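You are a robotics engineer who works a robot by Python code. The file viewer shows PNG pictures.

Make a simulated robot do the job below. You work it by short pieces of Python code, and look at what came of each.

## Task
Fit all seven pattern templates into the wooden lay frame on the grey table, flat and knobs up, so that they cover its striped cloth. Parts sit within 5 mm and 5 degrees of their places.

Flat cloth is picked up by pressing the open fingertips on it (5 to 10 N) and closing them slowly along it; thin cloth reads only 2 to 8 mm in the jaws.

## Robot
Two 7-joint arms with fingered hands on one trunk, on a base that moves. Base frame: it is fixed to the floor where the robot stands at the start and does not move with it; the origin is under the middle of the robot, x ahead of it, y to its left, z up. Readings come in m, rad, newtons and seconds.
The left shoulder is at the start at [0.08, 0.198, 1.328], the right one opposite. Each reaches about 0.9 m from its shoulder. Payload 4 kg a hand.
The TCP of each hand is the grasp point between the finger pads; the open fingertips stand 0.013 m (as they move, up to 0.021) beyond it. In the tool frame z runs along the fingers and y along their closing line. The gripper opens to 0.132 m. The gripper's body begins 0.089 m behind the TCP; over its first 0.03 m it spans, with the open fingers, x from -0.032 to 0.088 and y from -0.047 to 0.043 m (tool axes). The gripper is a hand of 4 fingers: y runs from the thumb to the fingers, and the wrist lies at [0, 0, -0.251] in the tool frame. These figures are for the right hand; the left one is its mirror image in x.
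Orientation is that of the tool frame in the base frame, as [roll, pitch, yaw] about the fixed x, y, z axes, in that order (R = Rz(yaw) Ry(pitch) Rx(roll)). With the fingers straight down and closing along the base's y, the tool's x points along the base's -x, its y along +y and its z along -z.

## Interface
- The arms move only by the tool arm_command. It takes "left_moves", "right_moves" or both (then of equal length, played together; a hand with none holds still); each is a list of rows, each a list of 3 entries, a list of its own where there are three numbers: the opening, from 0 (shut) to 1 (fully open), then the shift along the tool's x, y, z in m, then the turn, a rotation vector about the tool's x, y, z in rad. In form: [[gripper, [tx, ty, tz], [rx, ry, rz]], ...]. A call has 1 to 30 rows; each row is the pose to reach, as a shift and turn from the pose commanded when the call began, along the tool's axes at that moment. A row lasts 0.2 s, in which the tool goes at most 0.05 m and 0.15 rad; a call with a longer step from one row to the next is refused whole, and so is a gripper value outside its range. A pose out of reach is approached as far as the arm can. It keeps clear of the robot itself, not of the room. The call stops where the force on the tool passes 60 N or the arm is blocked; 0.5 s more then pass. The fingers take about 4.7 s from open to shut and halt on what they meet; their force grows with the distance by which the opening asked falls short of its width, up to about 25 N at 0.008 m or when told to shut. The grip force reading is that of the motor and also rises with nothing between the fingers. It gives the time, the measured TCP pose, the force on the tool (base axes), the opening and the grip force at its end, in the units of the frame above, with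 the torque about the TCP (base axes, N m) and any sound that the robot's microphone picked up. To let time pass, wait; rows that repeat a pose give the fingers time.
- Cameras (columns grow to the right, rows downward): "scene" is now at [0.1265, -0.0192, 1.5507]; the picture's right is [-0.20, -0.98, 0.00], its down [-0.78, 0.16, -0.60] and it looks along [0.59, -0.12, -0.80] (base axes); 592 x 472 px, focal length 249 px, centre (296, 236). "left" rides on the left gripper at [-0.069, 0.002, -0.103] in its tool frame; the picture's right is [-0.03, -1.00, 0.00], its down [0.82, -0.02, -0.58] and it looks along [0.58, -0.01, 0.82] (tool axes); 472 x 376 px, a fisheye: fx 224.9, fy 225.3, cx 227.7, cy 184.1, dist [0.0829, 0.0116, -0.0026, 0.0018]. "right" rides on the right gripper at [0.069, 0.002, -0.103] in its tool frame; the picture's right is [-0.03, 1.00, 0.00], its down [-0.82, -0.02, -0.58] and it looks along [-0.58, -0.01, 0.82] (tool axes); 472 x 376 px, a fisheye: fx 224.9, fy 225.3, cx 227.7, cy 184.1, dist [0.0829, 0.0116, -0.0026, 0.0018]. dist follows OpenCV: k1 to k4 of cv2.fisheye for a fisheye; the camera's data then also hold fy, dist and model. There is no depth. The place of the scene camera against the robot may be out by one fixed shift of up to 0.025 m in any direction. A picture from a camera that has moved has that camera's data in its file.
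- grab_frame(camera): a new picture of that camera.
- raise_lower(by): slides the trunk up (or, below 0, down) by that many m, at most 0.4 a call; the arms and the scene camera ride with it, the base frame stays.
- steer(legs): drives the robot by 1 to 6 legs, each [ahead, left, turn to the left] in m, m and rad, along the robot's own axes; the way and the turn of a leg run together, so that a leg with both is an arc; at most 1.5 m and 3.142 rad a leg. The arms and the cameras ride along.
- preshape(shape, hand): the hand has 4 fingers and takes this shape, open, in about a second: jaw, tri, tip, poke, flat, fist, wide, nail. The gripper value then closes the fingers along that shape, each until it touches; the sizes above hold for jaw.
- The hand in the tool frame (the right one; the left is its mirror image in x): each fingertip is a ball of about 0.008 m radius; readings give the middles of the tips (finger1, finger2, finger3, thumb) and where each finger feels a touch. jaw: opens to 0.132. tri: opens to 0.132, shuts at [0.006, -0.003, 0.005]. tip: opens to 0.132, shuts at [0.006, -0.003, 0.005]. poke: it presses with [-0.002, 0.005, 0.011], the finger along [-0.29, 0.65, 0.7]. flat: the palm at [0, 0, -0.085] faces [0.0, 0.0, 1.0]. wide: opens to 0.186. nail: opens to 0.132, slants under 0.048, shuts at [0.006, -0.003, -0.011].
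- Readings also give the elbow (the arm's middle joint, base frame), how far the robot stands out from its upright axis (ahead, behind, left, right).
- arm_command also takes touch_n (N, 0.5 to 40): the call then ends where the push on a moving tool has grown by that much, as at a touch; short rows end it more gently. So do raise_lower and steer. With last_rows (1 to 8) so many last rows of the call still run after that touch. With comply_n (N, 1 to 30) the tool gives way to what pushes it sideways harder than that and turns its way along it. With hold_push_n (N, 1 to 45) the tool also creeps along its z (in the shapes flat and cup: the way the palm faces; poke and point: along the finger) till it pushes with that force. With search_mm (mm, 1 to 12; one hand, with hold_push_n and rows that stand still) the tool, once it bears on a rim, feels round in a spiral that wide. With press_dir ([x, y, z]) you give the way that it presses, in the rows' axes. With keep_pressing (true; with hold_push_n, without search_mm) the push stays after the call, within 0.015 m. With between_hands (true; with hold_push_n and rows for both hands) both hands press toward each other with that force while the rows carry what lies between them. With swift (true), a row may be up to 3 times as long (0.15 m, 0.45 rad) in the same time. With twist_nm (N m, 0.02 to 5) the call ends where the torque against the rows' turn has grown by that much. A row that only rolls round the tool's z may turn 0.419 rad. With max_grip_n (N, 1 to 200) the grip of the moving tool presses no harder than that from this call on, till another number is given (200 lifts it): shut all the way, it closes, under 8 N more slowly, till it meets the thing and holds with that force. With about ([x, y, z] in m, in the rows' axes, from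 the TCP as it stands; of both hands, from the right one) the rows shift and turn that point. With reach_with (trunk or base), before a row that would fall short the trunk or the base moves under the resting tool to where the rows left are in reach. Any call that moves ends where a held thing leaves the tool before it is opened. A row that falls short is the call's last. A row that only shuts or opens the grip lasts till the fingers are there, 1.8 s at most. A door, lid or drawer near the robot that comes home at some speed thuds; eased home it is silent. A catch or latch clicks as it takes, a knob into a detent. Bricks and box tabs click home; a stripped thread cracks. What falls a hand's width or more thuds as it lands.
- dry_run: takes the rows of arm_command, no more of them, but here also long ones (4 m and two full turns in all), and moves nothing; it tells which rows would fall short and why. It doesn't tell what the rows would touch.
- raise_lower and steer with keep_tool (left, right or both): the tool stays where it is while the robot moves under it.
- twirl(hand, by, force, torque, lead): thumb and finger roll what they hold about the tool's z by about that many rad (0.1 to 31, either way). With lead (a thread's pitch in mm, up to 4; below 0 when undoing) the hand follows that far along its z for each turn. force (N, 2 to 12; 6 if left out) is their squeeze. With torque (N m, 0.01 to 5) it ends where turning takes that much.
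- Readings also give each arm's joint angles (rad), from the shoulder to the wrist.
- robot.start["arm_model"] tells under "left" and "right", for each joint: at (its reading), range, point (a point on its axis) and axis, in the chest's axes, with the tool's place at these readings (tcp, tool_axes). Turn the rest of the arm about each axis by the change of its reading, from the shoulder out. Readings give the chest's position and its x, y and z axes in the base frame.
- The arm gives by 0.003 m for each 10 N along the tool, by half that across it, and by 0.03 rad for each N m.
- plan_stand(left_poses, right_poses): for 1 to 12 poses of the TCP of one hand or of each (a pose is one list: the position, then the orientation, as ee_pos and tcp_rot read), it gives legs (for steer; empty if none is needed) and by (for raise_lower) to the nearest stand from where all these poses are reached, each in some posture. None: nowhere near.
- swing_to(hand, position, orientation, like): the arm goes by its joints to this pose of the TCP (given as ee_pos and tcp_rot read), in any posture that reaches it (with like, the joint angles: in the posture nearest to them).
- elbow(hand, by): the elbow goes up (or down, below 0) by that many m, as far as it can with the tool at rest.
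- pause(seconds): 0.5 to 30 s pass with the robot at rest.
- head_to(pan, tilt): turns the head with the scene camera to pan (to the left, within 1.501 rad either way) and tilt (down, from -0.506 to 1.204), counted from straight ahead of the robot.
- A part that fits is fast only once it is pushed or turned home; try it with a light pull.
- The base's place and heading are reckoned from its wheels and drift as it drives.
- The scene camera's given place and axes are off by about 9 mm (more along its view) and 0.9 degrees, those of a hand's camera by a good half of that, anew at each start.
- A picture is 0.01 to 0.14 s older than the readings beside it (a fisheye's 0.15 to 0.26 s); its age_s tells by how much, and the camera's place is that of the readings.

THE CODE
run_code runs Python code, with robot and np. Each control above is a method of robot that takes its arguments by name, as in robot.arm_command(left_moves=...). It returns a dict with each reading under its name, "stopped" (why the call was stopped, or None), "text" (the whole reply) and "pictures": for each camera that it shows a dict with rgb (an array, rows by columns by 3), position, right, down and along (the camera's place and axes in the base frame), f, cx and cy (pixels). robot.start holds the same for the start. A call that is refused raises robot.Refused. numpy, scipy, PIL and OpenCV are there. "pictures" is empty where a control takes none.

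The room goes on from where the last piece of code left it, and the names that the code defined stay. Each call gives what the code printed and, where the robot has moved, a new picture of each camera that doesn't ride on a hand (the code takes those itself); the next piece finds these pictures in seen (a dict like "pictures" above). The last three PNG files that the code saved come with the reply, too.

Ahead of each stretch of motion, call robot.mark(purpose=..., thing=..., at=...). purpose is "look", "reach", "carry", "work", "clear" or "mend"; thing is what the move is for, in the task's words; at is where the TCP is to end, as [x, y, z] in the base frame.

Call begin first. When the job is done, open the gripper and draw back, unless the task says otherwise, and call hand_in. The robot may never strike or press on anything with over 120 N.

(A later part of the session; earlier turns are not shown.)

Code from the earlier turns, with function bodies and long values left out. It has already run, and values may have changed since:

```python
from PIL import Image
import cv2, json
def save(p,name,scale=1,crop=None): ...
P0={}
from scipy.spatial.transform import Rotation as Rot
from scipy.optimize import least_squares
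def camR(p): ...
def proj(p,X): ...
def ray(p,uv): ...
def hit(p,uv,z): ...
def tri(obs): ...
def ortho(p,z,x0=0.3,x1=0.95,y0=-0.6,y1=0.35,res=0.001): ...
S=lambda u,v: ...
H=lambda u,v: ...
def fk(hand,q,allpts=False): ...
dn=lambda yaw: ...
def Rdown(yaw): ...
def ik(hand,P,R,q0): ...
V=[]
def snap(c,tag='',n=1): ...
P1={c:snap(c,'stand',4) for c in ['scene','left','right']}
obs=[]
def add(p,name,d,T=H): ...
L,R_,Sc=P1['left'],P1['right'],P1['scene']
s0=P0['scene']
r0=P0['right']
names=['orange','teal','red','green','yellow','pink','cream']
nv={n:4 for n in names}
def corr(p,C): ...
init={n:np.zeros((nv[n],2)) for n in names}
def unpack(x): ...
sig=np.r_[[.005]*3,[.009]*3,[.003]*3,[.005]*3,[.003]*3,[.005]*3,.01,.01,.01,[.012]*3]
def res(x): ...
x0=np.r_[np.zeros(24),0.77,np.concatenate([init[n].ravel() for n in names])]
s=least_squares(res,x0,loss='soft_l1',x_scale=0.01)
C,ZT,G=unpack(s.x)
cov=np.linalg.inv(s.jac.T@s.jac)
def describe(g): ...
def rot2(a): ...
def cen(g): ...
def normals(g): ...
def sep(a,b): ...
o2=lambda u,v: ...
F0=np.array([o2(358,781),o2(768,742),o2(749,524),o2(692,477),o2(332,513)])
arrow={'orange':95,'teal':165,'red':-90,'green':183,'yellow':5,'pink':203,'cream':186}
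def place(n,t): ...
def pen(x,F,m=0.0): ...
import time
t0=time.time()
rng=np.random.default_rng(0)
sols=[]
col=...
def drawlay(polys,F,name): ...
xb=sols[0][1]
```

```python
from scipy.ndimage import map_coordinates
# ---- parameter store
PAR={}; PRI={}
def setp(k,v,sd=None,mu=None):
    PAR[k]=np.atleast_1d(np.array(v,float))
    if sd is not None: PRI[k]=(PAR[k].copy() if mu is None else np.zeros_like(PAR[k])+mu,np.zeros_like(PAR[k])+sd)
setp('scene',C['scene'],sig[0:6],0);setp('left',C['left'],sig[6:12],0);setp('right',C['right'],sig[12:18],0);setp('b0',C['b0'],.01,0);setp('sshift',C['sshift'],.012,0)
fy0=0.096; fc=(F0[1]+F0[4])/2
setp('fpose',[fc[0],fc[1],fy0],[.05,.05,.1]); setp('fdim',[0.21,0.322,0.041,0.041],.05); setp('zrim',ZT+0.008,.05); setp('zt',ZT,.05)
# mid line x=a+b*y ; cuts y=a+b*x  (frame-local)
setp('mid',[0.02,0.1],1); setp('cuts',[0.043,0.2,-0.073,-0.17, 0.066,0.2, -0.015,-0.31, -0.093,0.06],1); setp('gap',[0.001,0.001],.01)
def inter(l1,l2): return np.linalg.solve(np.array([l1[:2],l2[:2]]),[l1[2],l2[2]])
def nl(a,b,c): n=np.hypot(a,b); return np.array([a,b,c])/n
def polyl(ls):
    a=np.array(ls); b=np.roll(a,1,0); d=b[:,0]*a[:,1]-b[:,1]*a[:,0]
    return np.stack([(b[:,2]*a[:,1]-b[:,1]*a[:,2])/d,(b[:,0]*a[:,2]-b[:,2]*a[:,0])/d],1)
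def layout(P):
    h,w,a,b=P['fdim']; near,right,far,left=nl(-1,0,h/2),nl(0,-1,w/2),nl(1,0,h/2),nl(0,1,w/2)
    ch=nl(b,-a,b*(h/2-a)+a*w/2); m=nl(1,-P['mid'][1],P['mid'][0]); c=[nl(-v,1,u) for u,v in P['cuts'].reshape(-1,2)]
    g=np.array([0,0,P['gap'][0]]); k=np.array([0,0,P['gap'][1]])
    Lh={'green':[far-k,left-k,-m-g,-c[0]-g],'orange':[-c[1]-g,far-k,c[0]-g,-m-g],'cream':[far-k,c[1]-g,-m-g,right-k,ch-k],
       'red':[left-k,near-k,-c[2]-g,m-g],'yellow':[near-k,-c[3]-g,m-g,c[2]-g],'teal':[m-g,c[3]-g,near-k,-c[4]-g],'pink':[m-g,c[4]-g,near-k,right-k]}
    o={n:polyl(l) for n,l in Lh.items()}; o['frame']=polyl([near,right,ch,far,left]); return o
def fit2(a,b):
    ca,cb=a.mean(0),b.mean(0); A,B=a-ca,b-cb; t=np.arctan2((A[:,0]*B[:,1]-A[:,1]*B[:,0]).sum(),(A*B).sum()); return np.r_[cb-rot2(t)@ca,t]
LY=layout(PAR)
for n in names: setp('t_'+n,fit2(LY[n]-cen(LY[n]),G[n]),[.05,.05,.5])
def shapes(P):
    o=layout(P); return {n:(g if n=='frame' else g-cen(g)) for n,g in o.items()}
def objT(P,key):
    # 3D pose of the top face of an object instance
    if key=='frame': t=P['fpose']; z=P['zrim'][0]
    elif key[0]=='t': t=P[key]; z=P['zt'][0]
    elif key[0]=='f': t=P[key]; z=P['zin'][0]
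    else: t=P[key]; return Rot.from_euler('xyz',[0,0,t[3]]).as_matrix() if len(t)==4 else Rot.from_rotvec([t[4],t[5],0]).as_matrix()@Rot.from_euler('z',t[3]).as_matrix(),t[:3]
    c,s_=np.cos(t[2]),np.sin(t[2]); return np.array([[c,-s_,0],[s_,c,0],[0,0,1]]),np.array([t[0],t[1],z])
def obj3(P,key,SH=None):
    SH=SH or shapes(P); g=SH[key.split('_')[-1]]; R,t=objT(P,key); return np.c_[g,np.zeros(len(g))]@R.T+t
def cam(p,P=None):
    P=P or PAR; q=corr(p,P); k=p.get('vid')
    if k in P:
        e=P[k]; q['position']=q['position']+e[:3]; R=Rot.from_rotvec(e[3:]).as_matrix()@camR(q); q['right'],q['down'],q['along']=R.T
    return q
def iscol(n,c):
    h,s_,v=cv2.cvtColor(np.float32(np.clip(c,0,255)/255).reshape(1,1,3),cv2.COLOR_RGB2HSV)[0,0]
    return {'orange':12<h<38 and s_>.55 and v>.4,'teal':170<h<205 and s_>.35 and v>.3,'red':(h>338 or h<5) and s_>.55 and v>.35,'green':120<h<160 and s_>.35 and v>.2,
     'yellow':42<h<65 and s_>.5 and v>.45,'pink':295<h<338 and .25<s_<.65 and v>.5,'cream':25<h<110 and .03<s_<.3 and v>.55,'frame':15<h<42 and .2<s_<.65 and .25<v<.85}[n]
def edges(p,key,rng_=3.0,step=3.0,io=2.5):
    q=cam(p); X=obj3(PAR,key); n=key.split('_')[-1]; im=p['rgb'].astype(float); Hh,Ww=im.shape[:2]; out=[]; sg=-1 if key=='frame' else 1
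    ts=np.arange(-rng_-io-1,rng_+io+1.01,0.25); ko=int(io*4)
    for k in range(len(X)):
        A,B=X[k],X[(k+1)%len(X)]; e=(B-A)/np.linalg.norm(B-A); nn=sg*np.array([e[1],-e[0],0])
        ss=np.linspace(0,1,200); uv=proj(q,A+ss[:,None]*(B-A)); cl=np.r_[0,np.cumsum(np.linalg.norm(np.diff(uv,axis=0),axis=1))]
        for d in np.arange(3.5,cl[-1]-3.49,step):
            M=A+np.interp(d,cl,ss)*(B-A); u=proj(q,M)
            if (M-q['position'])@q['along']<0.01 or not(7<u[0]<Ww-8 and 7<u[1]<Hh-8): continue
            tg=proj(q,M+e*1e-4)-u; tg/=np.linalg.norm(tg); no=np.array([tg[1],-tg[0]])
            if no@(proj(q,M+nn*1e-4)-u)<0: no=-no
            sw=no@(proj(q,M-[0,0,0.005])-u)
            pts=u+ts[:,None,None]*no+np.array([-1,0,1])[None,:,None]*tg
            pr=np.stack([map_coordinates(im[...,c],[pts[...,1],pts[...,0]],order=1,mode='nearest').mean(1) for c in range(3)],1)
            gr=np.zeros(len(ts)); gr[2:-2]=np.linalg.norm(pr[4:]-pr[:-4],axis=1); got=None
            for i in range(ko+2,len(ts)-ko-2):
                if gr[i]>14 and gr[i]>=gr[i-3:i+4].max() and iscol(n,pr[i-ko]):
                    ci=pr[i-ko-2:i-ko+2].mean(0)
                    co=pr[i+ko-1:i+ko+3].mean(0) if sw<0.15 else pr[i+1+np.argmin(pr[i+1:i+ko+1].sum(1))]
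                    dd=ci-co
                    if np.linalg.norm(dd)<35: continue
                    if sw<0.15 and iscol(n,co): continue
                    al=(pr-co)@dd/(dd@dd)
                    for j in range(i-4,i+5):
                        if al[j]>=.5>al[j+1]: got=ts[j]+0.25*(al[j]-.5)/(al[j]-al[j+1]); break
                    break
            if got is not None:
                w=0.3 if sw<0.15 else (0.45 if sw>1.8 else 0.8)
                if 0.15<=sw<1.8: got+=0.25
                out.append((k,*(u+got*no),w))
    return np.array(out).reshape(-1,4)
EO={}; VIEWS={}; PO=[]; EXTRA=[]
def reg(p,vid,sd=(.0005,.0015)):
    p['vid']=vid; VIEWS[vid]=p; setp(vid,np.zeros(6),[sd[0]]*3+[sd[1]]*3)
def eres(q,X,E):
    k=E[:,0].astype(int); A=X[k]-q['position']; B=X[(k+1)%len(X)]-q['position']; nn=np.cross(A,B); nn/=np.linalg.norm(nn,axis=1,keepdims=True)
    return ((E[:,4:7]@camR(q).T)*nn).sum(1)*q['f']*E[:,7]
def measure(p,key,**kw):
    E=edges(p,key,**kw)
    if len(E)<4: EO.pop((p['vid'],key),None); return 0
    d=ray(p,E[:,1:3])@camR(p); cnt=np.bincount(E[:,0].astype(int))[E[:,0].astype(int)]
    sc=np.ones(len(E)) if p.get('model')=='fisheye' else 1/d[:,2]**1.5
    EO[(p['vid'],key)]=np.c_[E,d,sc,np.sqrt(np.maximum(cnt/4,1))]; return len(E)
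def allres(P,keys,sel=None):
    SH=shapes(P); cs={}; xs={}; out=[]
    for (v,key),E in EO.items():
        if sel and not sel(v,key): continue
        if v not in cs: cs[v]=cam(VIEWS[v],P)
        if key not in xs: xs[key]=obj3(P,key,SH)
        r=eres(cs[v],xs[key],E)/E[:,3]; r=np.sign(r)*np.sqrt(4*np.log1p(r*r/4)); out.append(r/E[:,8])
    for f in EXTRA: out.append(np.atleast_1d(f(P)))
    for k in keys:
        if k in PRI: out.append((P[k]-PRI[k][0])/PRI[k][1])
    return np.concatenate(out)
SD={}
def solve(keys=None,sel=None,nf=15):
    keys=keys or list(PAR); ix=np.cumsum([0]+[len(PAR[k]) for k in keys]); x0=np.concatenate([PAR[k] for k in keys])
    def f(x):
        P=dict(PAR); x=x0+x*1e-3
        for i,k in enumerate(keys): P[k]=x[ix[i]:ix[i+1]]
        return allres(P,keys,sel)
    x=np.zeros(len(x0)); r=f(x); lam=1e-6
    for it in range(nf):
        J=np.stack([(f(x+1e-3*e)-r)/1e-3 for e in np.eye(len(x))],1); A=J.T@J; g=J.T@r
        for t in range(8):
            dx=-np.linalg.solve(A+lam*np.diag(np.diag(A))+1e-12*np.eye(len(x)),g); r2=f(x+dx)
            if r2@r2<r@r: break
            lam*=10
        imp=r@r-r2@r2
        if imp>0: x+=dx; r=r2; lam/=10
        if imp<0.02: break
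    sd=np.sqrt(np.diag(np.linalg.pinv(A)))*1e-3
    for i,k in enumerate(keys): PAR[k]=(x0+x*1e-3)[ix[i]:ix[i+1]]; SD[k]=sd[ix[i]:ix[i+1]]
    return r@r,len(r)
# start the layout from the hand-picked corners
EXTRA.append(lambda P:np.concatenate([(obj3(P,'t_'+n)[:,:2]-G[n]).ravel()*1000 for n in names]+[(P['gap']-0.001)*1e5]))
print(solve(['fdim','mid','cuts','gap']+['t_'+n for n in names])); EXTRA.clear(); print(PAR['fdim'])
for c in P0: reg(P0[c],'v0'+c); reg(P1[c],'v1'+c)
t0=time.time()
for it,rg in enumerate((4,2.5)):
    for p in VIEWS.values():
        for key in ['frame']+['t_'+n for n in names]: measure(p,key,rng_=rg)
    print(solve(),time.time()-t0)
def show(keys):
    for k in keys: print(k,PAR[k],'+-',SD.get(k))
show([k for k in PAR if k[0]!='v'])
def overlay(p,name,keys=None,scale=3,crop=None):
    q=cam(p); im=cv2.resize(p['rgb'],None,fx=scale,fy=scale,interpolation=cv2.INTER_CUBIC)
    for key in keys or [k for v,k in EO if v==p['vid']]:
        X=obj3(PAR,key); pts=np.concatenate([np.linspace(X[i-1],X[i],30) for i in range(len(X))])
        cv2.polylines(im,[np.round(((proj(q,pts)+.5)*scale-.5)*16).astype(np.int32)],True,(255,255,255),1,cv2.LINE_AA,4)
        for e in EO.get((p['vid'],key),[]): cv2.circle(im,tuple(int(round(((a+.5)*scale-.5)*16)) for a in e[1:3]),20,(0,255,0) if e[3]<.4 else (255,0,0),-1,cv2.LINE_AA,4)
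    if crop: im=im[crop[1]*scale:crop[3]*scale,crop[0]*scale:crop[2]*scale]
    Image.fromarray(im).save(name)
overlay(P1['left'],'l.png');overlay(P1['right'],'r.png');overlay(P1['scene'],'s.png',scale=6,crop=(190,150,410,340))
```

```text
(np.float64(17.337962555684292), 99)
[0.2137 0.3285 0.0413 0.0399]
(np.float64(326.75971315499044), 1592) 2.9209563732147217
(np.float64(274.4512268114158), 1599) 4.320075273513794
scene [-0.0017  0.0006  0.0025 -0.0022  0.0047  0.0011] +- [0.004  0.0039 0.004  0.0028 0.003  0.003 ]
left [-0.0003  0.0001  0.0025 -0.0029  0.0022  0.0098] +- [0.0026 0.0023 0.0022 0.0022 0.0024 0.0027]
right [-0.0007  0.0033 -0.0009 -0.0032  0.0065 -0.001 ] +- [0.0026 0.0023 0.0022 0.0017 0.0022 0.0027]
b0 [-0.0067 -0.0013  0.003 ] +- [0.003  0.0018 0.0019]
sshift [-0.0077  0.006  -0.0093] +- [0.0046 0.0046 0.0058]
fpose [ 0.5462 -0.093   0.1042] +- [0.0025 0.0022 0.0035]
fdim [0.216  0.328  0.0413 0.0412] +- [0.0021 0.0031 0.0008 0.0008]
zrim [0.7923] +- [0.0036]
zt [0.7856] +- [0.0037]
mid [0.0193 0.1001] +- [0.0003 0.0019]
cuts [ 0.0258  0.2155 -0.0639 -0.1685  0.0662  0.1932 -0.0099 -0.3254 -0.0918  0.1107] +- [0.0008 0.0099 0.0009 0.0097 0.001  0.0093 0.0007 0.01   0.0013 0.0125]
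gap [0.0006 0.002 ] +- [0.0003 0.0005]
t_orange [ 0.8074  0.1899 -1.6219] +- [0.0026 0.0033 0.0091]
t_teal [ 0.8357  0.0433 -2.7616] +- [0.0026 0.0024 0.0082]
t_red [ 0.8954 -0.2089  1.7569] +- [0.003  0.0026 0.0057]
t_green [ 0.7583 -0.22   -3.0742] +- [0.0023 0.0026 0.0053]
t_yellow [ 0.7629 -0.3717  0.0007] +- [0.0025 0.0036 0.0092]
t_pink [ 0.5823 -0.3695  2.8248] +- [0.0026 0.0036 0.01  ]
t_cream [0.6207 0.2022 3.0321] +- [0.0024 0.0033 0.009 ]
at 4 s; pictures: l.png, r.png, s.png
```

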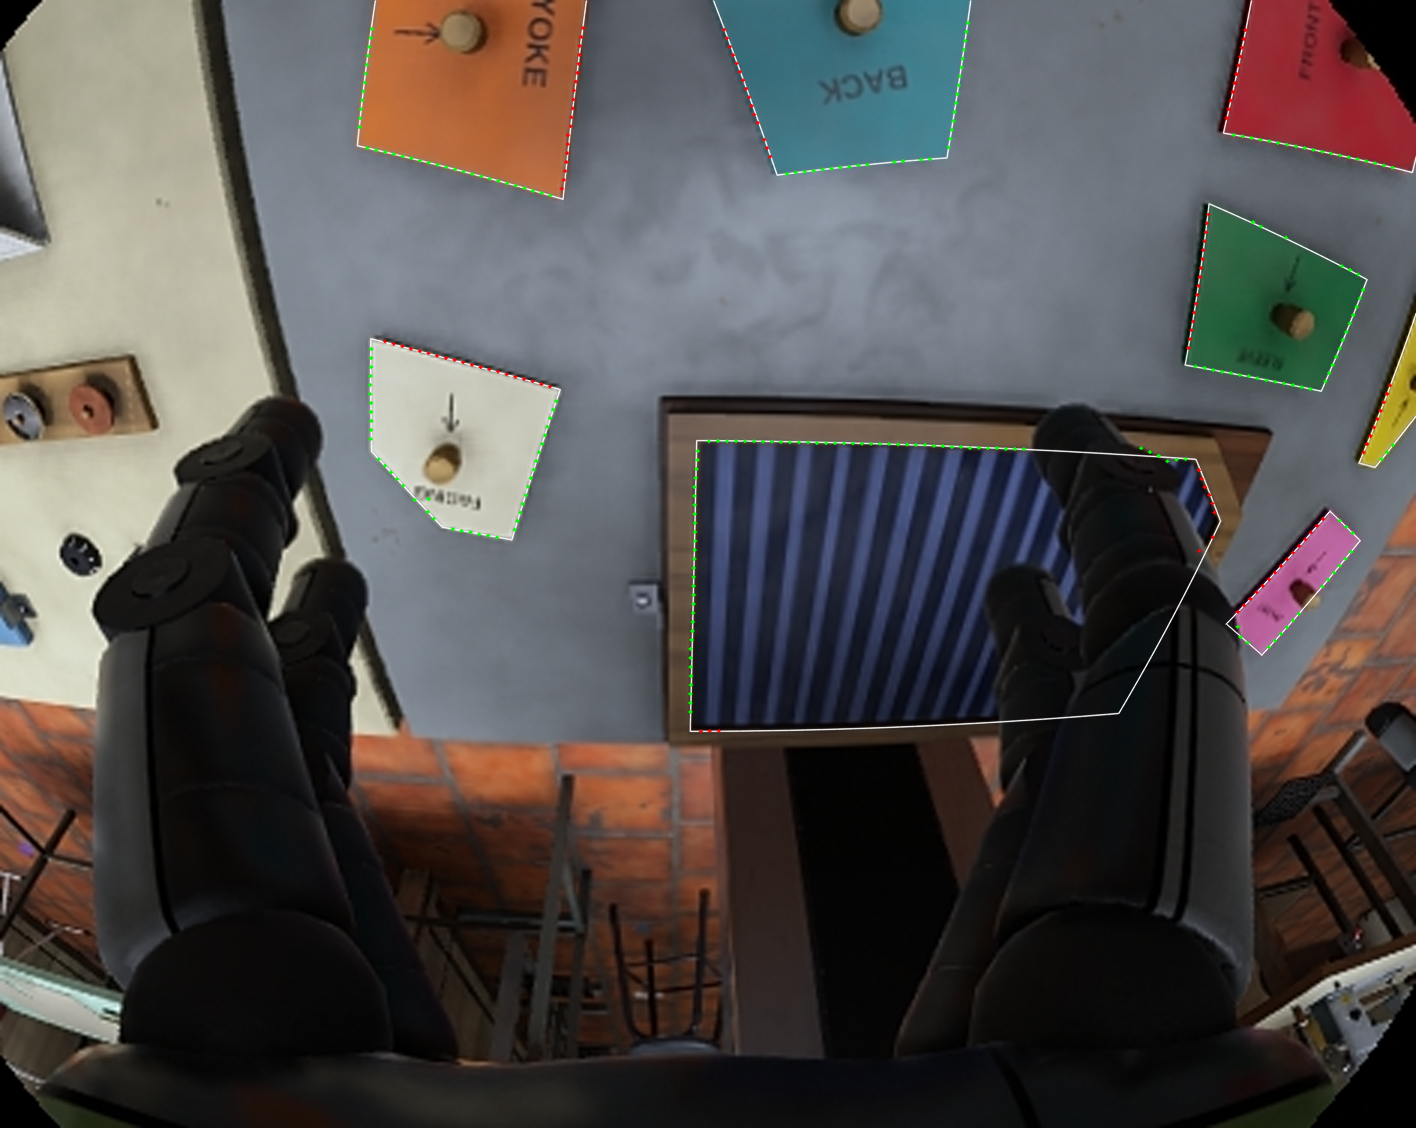

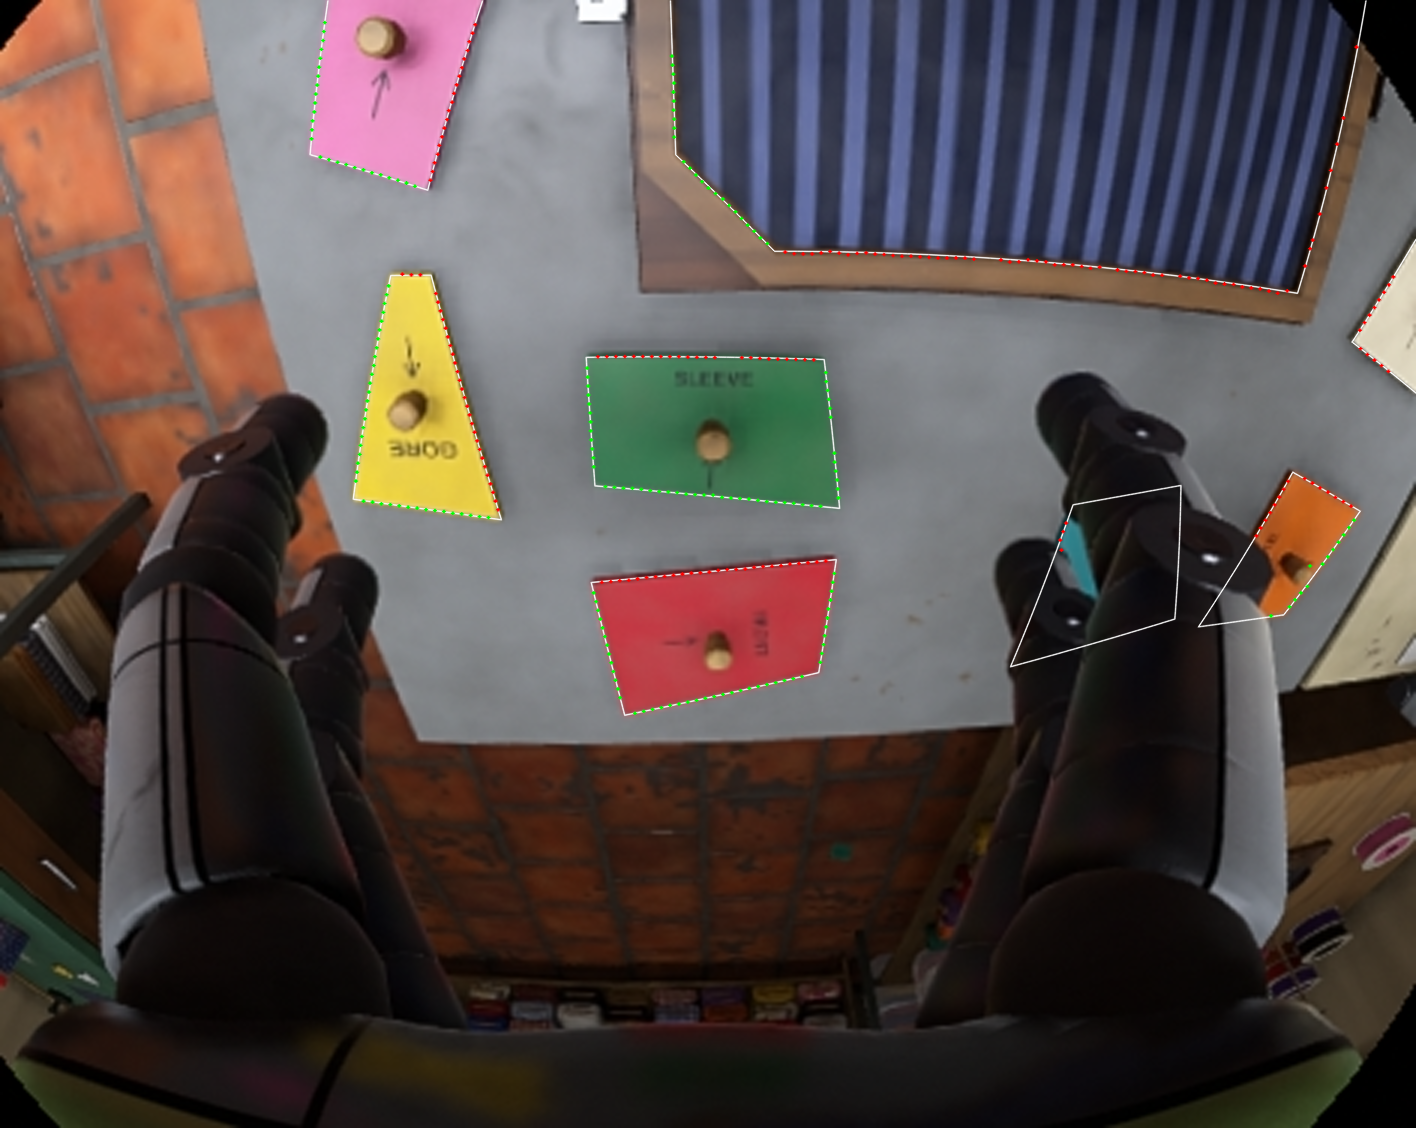

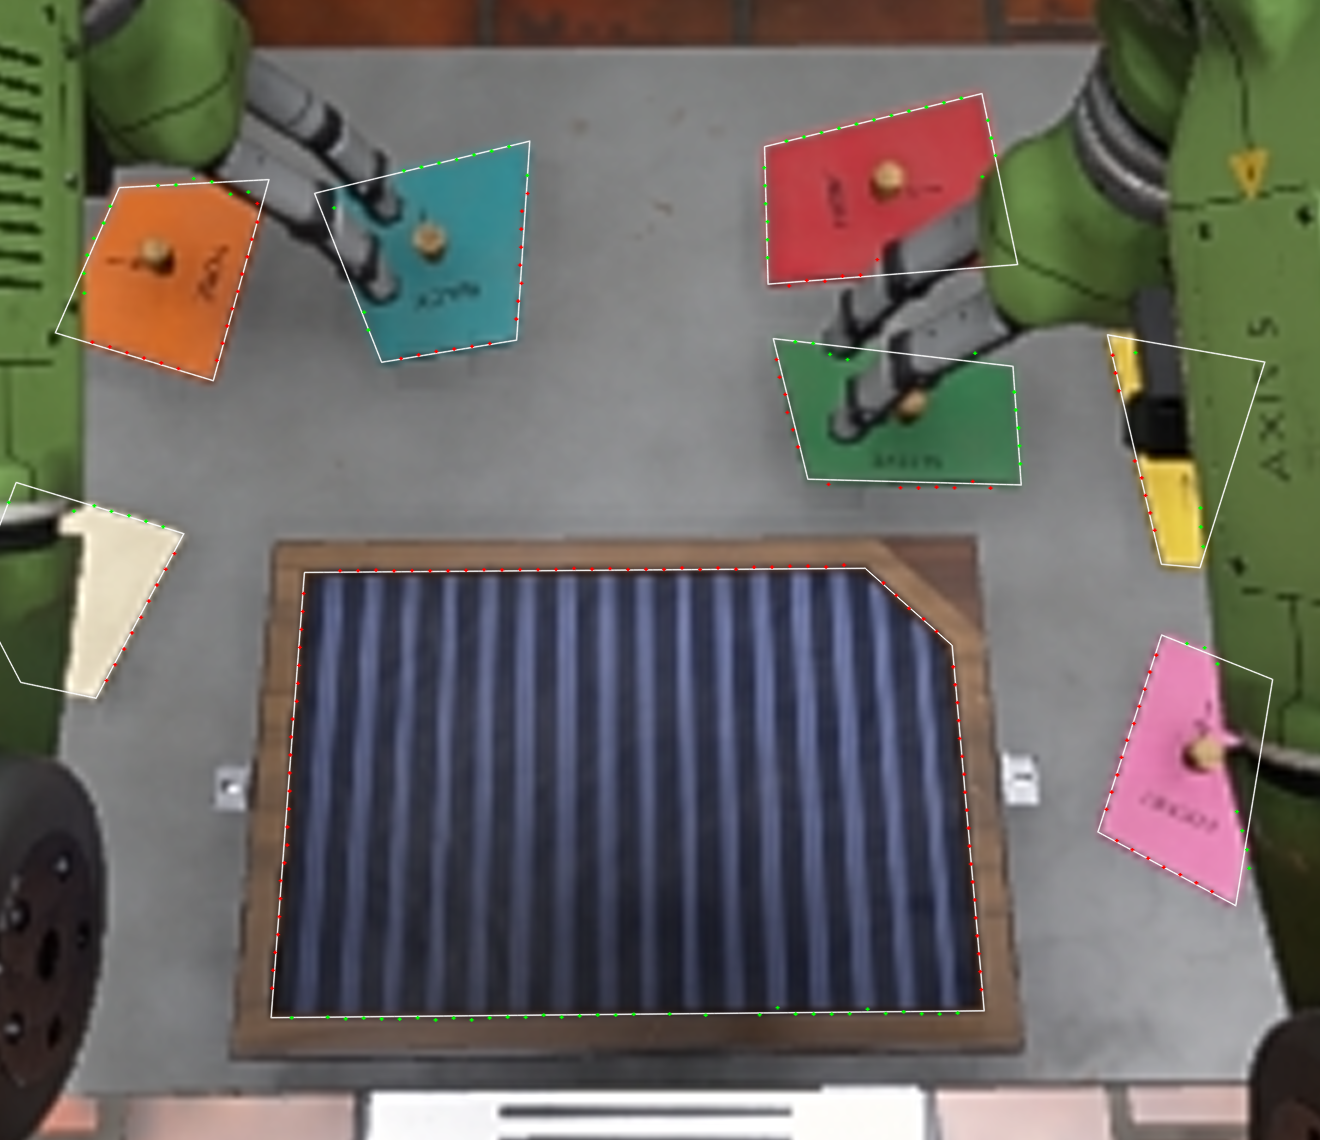

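```python
T3=lambda u,v:np.array([(u+.5)/3-.5,(v+.5)/3-.5]); T6=lambda u,v:np.array([190+(u+.5)/6-.5,150+(v+.5)/6-.5]); T8=lambda u,v:np.array([120+(u+.5)/8-.5,130+(v+.5)/8-.5])
cl,cr,cs,cr0=cam(P1['left']),cam(P1['right']),cam(P1['scene']),cam(P0['right'])
for n,o in {'green':[(cl,T3(1301,326)),(cr,T3(713,447)),(cr0,T8(644,1180))],'orange':[(cl,T3(461,32)),(cs,T6(153,249)),(cr,T3(1303,575))],'yellow':[(cr,T3(404,414)),(cr0,T8(160,1146))],'pink':[(cr,T3(375,38)),(cl,T3(1314,601)),(cs,T6(1207,751))],'red':[(cr,T3(717,659)),(cs,T6(887,176)),(cr0,np.array(H(423,605)))]}.items():
    X,e=tri(o); print(n,X-np.r_[PAR['t_'+n][:2],PAR['zt']],e)
robot.mark(purpose='reach',thing='green pattern template (SLEEVE)',at=[0.758,-0.22,0.806])
last=robot.preshape(shape='tri',hand='right'); print(last['text'])
p=snap('right'); save(p,'r.png',2)
```

```text
green [-0.0013 -0.0023  0.0194] [array([ 0.4, -0.1]), array([ 0.1, -0.2]), array([ 0.1, -0.1])]
orange [0.     0.0014 0.0207] [array([-0.4, -0.1]), array([0.2, 0.2]), array([0. , 0.2])]
yellow [-0.0149  0.0011  0.0193] [array([-0., -0.]), array([ 0., -0.])]
pink [ 0.0025 -0.0002  0.0204] [array([-0.9,  0.4]), array([-0.6,  0.3]), array([-0.1, -0.3])]
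red [-0.0003  0.0031  0.019 ] [array([0.2, 0.1]), array([0.2, 0. ]), array([ 0. , -0.1])]
time_s: 4.9
left_ee_pos: [0.7138, 0.0965, 0.9859]
left_tcp_rot: [3.141, -0.003, -3.044]
left_contact_force: [0.8, -0.8, -0.4]
left_wrist_torque: [-0.03, -0.02, 0.0]
left_grip_width: 0.1316
left_grip_force: 0.1
left_shape: jaw
left_fingertips: [[-0.0183, 0.0738, 0.0047], [0.0181, 0.0738, 0.0053], [0.0175, -0.0745, 0.0048], [-0.0177, -0.074, 0.005]]
left_joint angles: [-0.038, -0.681, 1.634, 1.094, 1.892, 2.813, -2.782]
left_elbow: [0.4255, 0.084, 1.1278]
right_ee_pos: [0.6838, -0.2406, 0.9867]
right_tcp_rot: [3.14, -0.002, -3.045]
right_contact_force: [-0.2, 0.0, 0.0]
right_wrist_torque: [0.0, 0.01, 0.0]
right_grip_width: 0.1319
right_grip_force: 0.1
right_shape: tri
right_fingertips: [[0.0181, 0.0744, 0.0054], [-0.0179, 0.0737, 0.0054], [-0.0179, -0.0748, 0.0052], [0.018, -0.0739, 0.0054]]
right_joint angles: [-0.169, -0.972, 1.658, 1.374, 1.847, 2.861, 0.445]
right_elbow: [0.4094, -0.3173, 1.1272]
trunk travel left (down, up): [-0.737, 0.103]
robot x, y, heading: [0.3141, -0.1241, 0.097]
stands out: [0.515, 0.275, 0.275, 0.282]
chest position: [0.3133, -0.1274, 1.3276]
chest axes: [[0.9953, 0.0965, -0.0011], [-0.0965, 0.9953, 0.0], [0.0011, 0.0001, 1.0]]
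head pan, tilt: [0.002, 1.201]
at 5 s; pictures: scene, r.png
```

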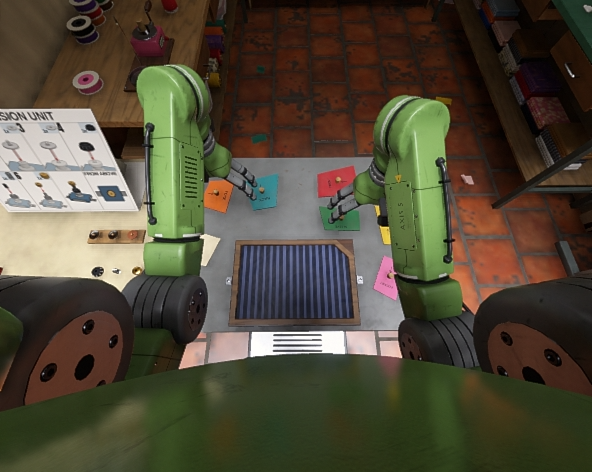

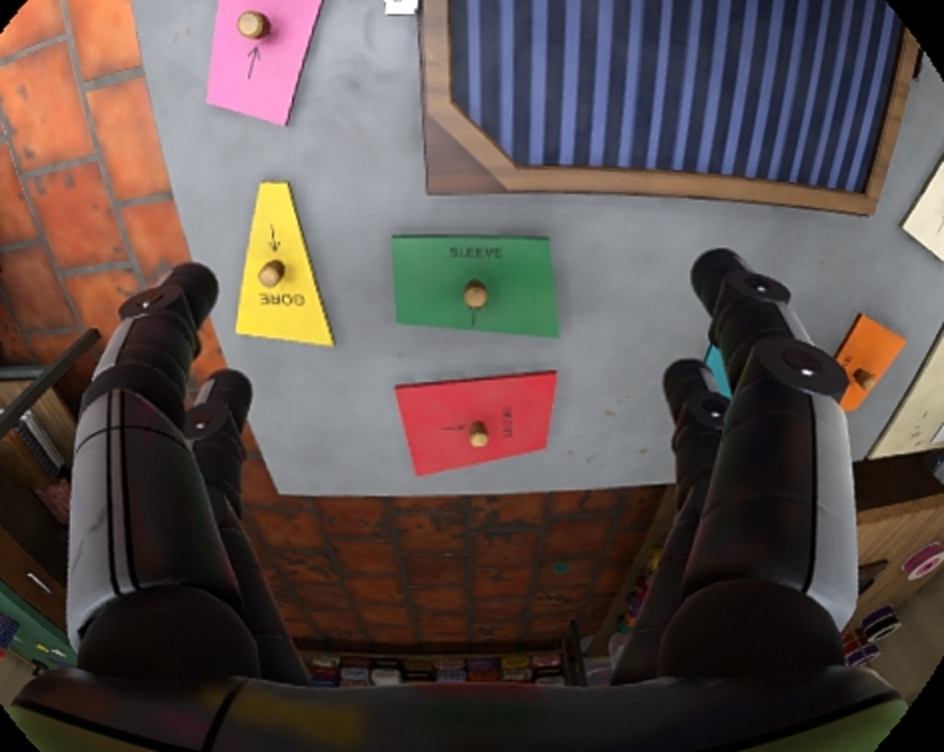

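```python
print(p['position']-P1['right']['position'],Rot.from_matrix(camR(p)@camR(P1['right']).T).as_rotvec())
def meas(h,r=None):
    r=r or last; return np.array(r[h+'_ee_pos']),Rot.from_euler('xyz',r[h+'_tcp_rot']).as_matrix()
# commanded state: position, camera-side angle phi, tilt (base rotvec xy), opening
ST={'right':dict(p=np.array([0.6843,-0.2409,0.9858]),phi=np.pi+0.097,tilt=np.zeros(2),g=1.0),'left':dict(p=np.array([0.714,0.0972,0.9858]),phi=0.097,tilt=np.zeros(2),g=1.0)}
def Rh(h,phi,tilt=(0,0)): return Rot.from_rotvec([tilt[0],tilt[1],0]).as_matrix()@Rdown(phi+(np.pi if h=='left' else 0))
def sm(t): t=np.clip(t,0,1); return t*t*(3-2*t)
def trap(t,a=0.2):
    t=np.clip(t,0,1); v=1/(1-a); return np.where(t<a,v*t*t/(2*a),np.where(t>1-a,1-v*(1-t)**2/(2*a),v*(t-a/2)))
def path(h,p1,phi1=None,g1=None,n=10,top=None,xy=(0,1),zw=(0,1),up=0.3,tilt=None,gw=(0,1),rw=None):
    s=ST[h]; t=np.arange(1,n+1)/n; p0=s['p']; p1=np.array(p1,float); W=lambda w:(t-w[0])/(w[1]-w[0])
    phi1=s['phi'] if phi1 is None else phi1; g1=s['g'] if g1 is None else g1; tilt=s['tilt'] if tilt is None else np.array(tilt)
    a=trap(W(xy),0.3); P=p0+a[:,None]*(p1-p0)
    if top is None: P[:,2]=p0[2]+trap(W(zw),0.3)*(p1[2]-p0[2])
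    else: P[:,2]=p0[2]+(top-p0[2])*sm(t/up)+(p1[2]-top)*sm((t-0.65)/0.35)
    b=trap(W(rw or xy),0.15); g=s['g']+np.clip(W(gw),0,1)*(g1-s['g'])
    return [dict(p=P[i],phi=s['phi']+b[i]*(phi1-s['phi']),tilt=s['tilt']+a[i]*(tilt-s['tilt']),g=g[i]) for i in range(n)]
def rows(h,pa):
    s=ST[h]; R0=Rh(h,s['phi'],s['tilt']); out=[]
    for w in pa:
        rv=Rot.from_matrix(R0.T@Rh(h,w['phi'],w['tilt'])).as_rotvec(); want=-(w['phi']-s['phi'])
        if abs(rv[2]-want)>3: a=np.linalg.norm(rv); rv=rv/a*(a-2*np.pi)
        out.append([float(np.clip(w['g'],0,1)),[float(v) for v in R0.T@(w['p']-s['p'])],[float(v) for v in rv]])
    return out
LOG=[]
def rep(h):
    p,R=meas(h); s=ST[h]; e=Rot.from_matrix(R@Rh(h,s['phi'],s['tilt']).T).as_rotvec(); LOG.append((h,dict(s),p,R))
    print(h,'pos',p,'err mm',np.round((p-s['p'])*1000,1),'rot',e,'F',last[h+'_contact_force'],'T',last[h+'_wrist_torque'],'w',last[h+'_grip_width'],'gf',last[h+'_grip_force'],'q',last[h+'_joint angles'])
def go(dry=False,**kw):
    global last
    pa={h:kw.pop(h) for h in ('left','right') if h in kw}; a={h+'_moves':rows(h,v) for h,v in pa.items()}
    if dry: print(robot.dry_run(**a)['text']); return
    last=robot.arm_command(**a,**kw)
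    print('t',last['time_s'],'stopped:',last['stopped'],'chest',last['chest position'],[l for l in last['text'].split('\n') if l.split(':')[0] not in robot.start])
    for h,v in pa.items(): ST[h]=dict(v[-1]); rep(h)
def knob(key,P=None): return obj3(P or PAR,key).mean(0)
OFF={'right':np.array([0.006,-0.003,0]),'left':np.array([-0.006,-0.003,0])}
def over(h,key,phi,dz): return knob(key)-Rh(h,phi)@OFF[h]+[0,0,dz]
def mark(pu,th,at): robot.mark(purpose=pu,thing=th,at=[round(float(v),4) for v in at])
TH={'green':'green pattern template (SLEEVE)','cream':'cream pattern template (FACING)','red':'red pattern template (FRONT)','orange':'orange pattern template (YOKE)','pink':'pink pattern template (POCKET)','teal':'teal pattern template (BACK)','yellow':'yellow pattern template (GORE)'}
for n in names: print(n,knob('t_'+n)[:2]-PAR['t_'+n][:2])
phi=PAR['t_green'][2]+2*np.pi; tg=over('right','t_green',phi,0.06)
pa=path('right',tg,phi,0.3,n=16,xy=(0,0.8))
mark('reach',TH['green'],tg); go(right=pa); print(last['right_fingertips'], list(last['pictures']))
p=snap('right',n=3); reg(p,'v2'); overlay(p,'r.png',['t_green','t_yellow','t_red','frame'])
```

```text
[0. 0. 0.] [-0.      0.0001 -0.0001]
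orange [0.0013 0.0021]
teal [-0.0052 -0.0007]
red [-0.0002  0.0029]
green [-0.0008 -0.0018]
yellow [-0.0133  0.0006]
pink [ 0.0019 -0.0002]
cream [-0.0067  0.0041]
t 9.2 stopped: None chest [0.3142, -0.1274, 1.3257] ["right joints allow a turn about the tool's z of: [2.269, -4.014]"]
right pos [ 0.7617 -0.2189  0.8456] err mm [-1.5 -0.5 -0. ] rot [-0.0024 -0.0022  0.0022] F [-0.7, -0.9, -0.8] T [0.01, 0.0, 0.02] w 0.0389 gf 0.1 q [-0.175, -0.421, 1.031, 1.213, 2.3, 2.299, 0.932]
[[0.0185, 0.0275, 0.0052], [-0.018, 0.0266, 0.0047], [-0.0175, -0.027, 0.0046], [0.0181, -0.027, 0.0043]] []
at 9 s; pictures: scene, r.png
```

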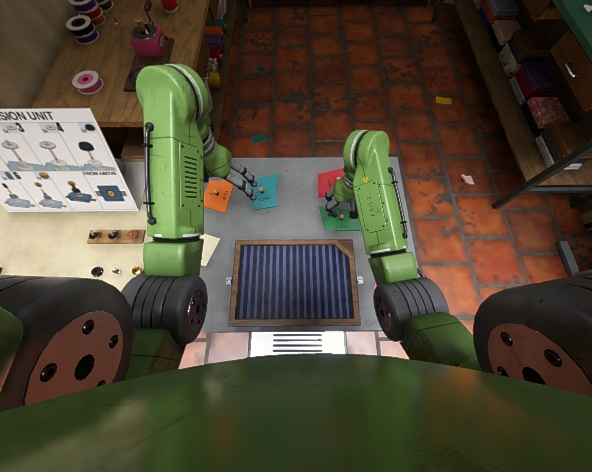

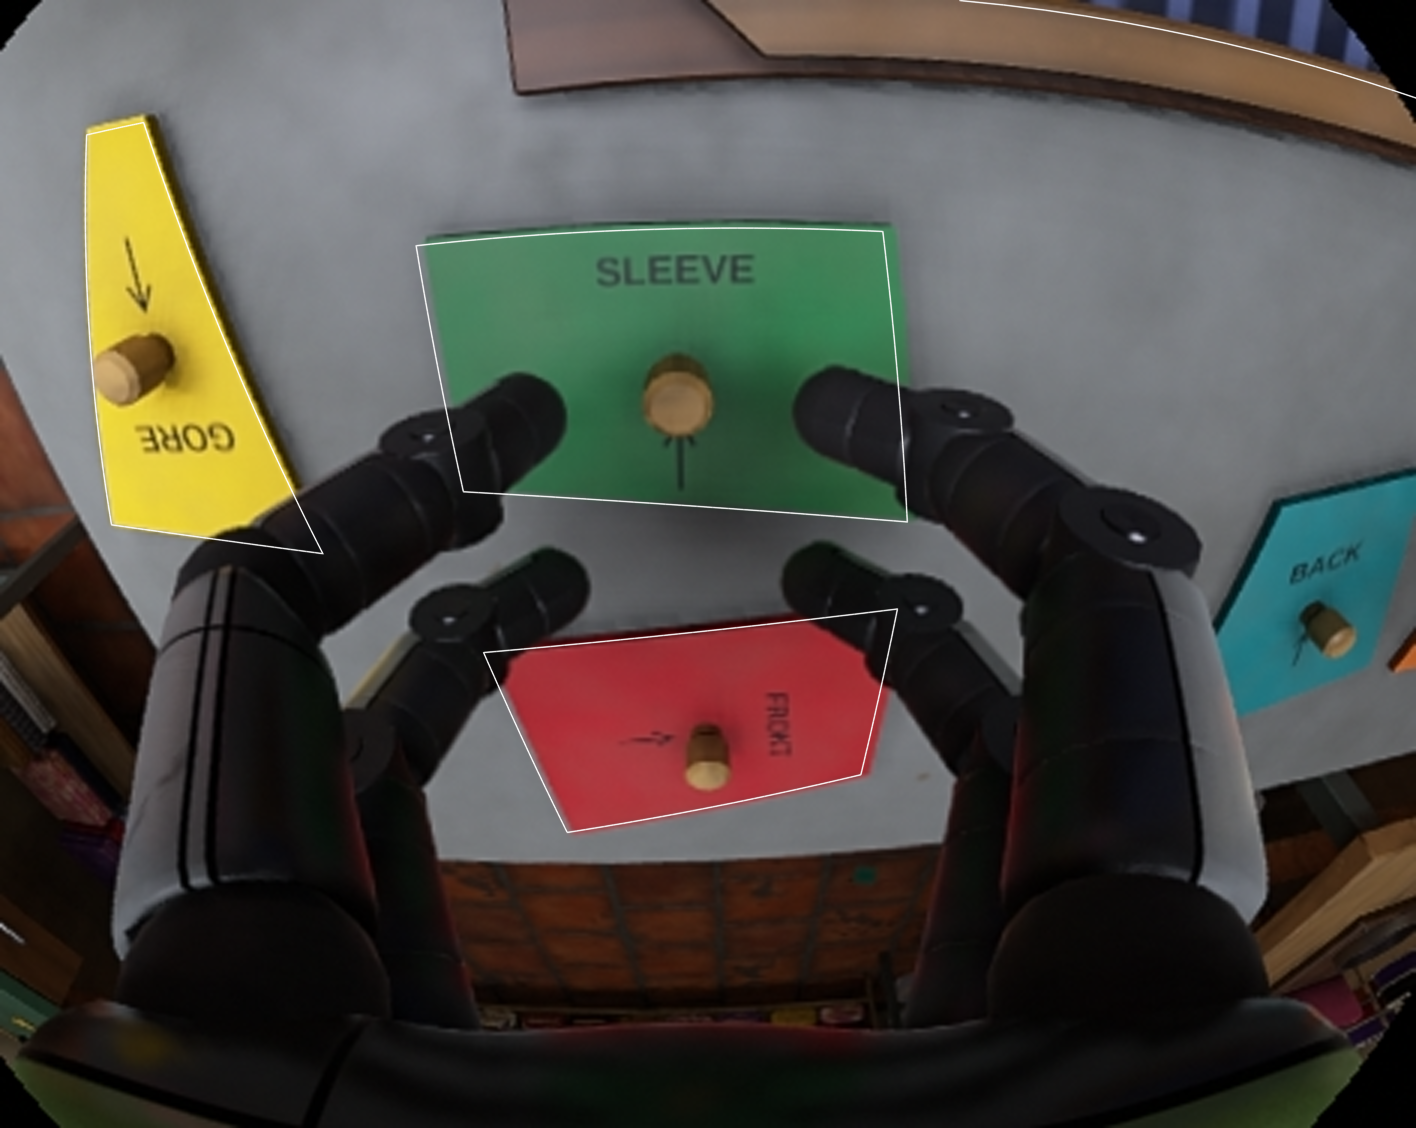

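```python
ALLT=['t_'+n for n in names]
def update(p,keys,rgs=(6,2.5),full=True):
    for rg in rgs:
        c={k:measure(p,k,rng_=rg) for k in keys}
        # let this view float first, so that the robust loss locks on
        old=PRI[p['vid']]; PRI[p['vid']]=(old[0],old[1]*10); solve([p['vid']]+[k for k in keys if k[0] in 'hf' and k!='frame' and (p['vid'],k) in EO and sum(kk==k for v,kk in EO)==1],sel=lambda v,k:v==p['vid']); PRI[p['vid']]=old
    print(c)
    if full: print(solve())
def resid(p):
    for (v,key),E in EO.items():
        if v==p['vid']:
            r=eres(cam(p),obj3(PAR,key),E); print(v,key,[(int(k),int((E[:,0]==k).sum()),round(float(np.median(r[E[:,0]==k])),2),float(E[E[:,0]==k,3].mean().round(2))) for k in np.unique(E[:,0])])
update(p,ALLT+['frame']); resid(p); show(['right','left','zt','zrim','fpose','fdim','gap','t_green','v2'])
overlay(p,'r.png'); save(p,'k.png',10,(160,100,300,170))
q=cam(p); P_,R__=meas('right'); print(proj(q,np.array(last['right_fingertips'])@R__.T+P_)); print(R__.T@(p['position']-P_), R__.T@camR(p))
```

```text
{'t_orange': 0, 't_teal': 50, 't_red': 94, 't_green': 99, 't_yellow': 98, 't_pink': 0, 't_cream': 0, 'frame': 19}
(np.float64(306.31070410174567), 1965)
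v2 t_teal [(0, 11, -0.0, 0.45), (1, 16, 0.02, 0.45), (2, 14, -0.06, 0.3), (3, 9, 0.04, 0.3)]
v2 t_red [(0, 35, -0.04, 0.45), (1, 18, -0.02, 0.3), (2, 32, 0.0, 0.3), (3, 9, 0.0, 0.3)]
v2 t_green [(0, 49, -0.1, 0.8), (1, 18, -0.02, 0.3), (2, 19, -0.04, 0.3), (3, 13, 0.06, 0.3)]
v2 t_yellow [(0, 5, 0.02, 0.3), (1, 37, -0.02, 0.3), (2, 12, 0.08, 0.3), (3, 44, -0.03, 0.45)]
v2 frame [(3, 19, 0.08, 0.3)]
right [-0.0001  0.0046  0.0004 -0.0039  0.0094 -0.0028] +- [0.0022 0.0022 0.0021 0.0015 0.0019 0.0025]
left [-0.0001  0.0012  0.0028 -0.0023  0.0041  0.0077] +- [0.0022 0.0022 0.0022 0.0022 0.0023 0.0026]
zt [0.7886] +- [0.0024]
zrim [0.795] +- [0.0024]
fpose [ 0.5479 -0.0923  0.1078] +- [0.0022 0.0022 0.0034]
fdim [0.2142 0.3255 0.041  0.0409] +- [0.0009 0.0013 0.0006 0.0006]
gap [0.0007 0.002 ] +- [0.0002 0.0004]
t_green [ 0.7584 -0.2175 -3.0718] +- [0.0022 0.0022 0.0041]
v2 [ 0.0003 -0.0009 -0.0001 -0.0004 -0.0005 -0.0012] +- [0.0004 0.0004 0.0005 0.0011 0.0012 0.0011]
[[277.213  133.8387]
 [270.0353 189.5748]
 [183.0893 190.6812]
 [174.6366 137.3171]]
[ 0.0691  0.0024 -0.1028] [[-0.0249 -0.8171 -0.576 ]
 [ 0.9997 -0.0214 -0.0129]
 [-0.0018 -0.5761  0.8174]]
at 9 s; pictures: r.png, k.png
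```

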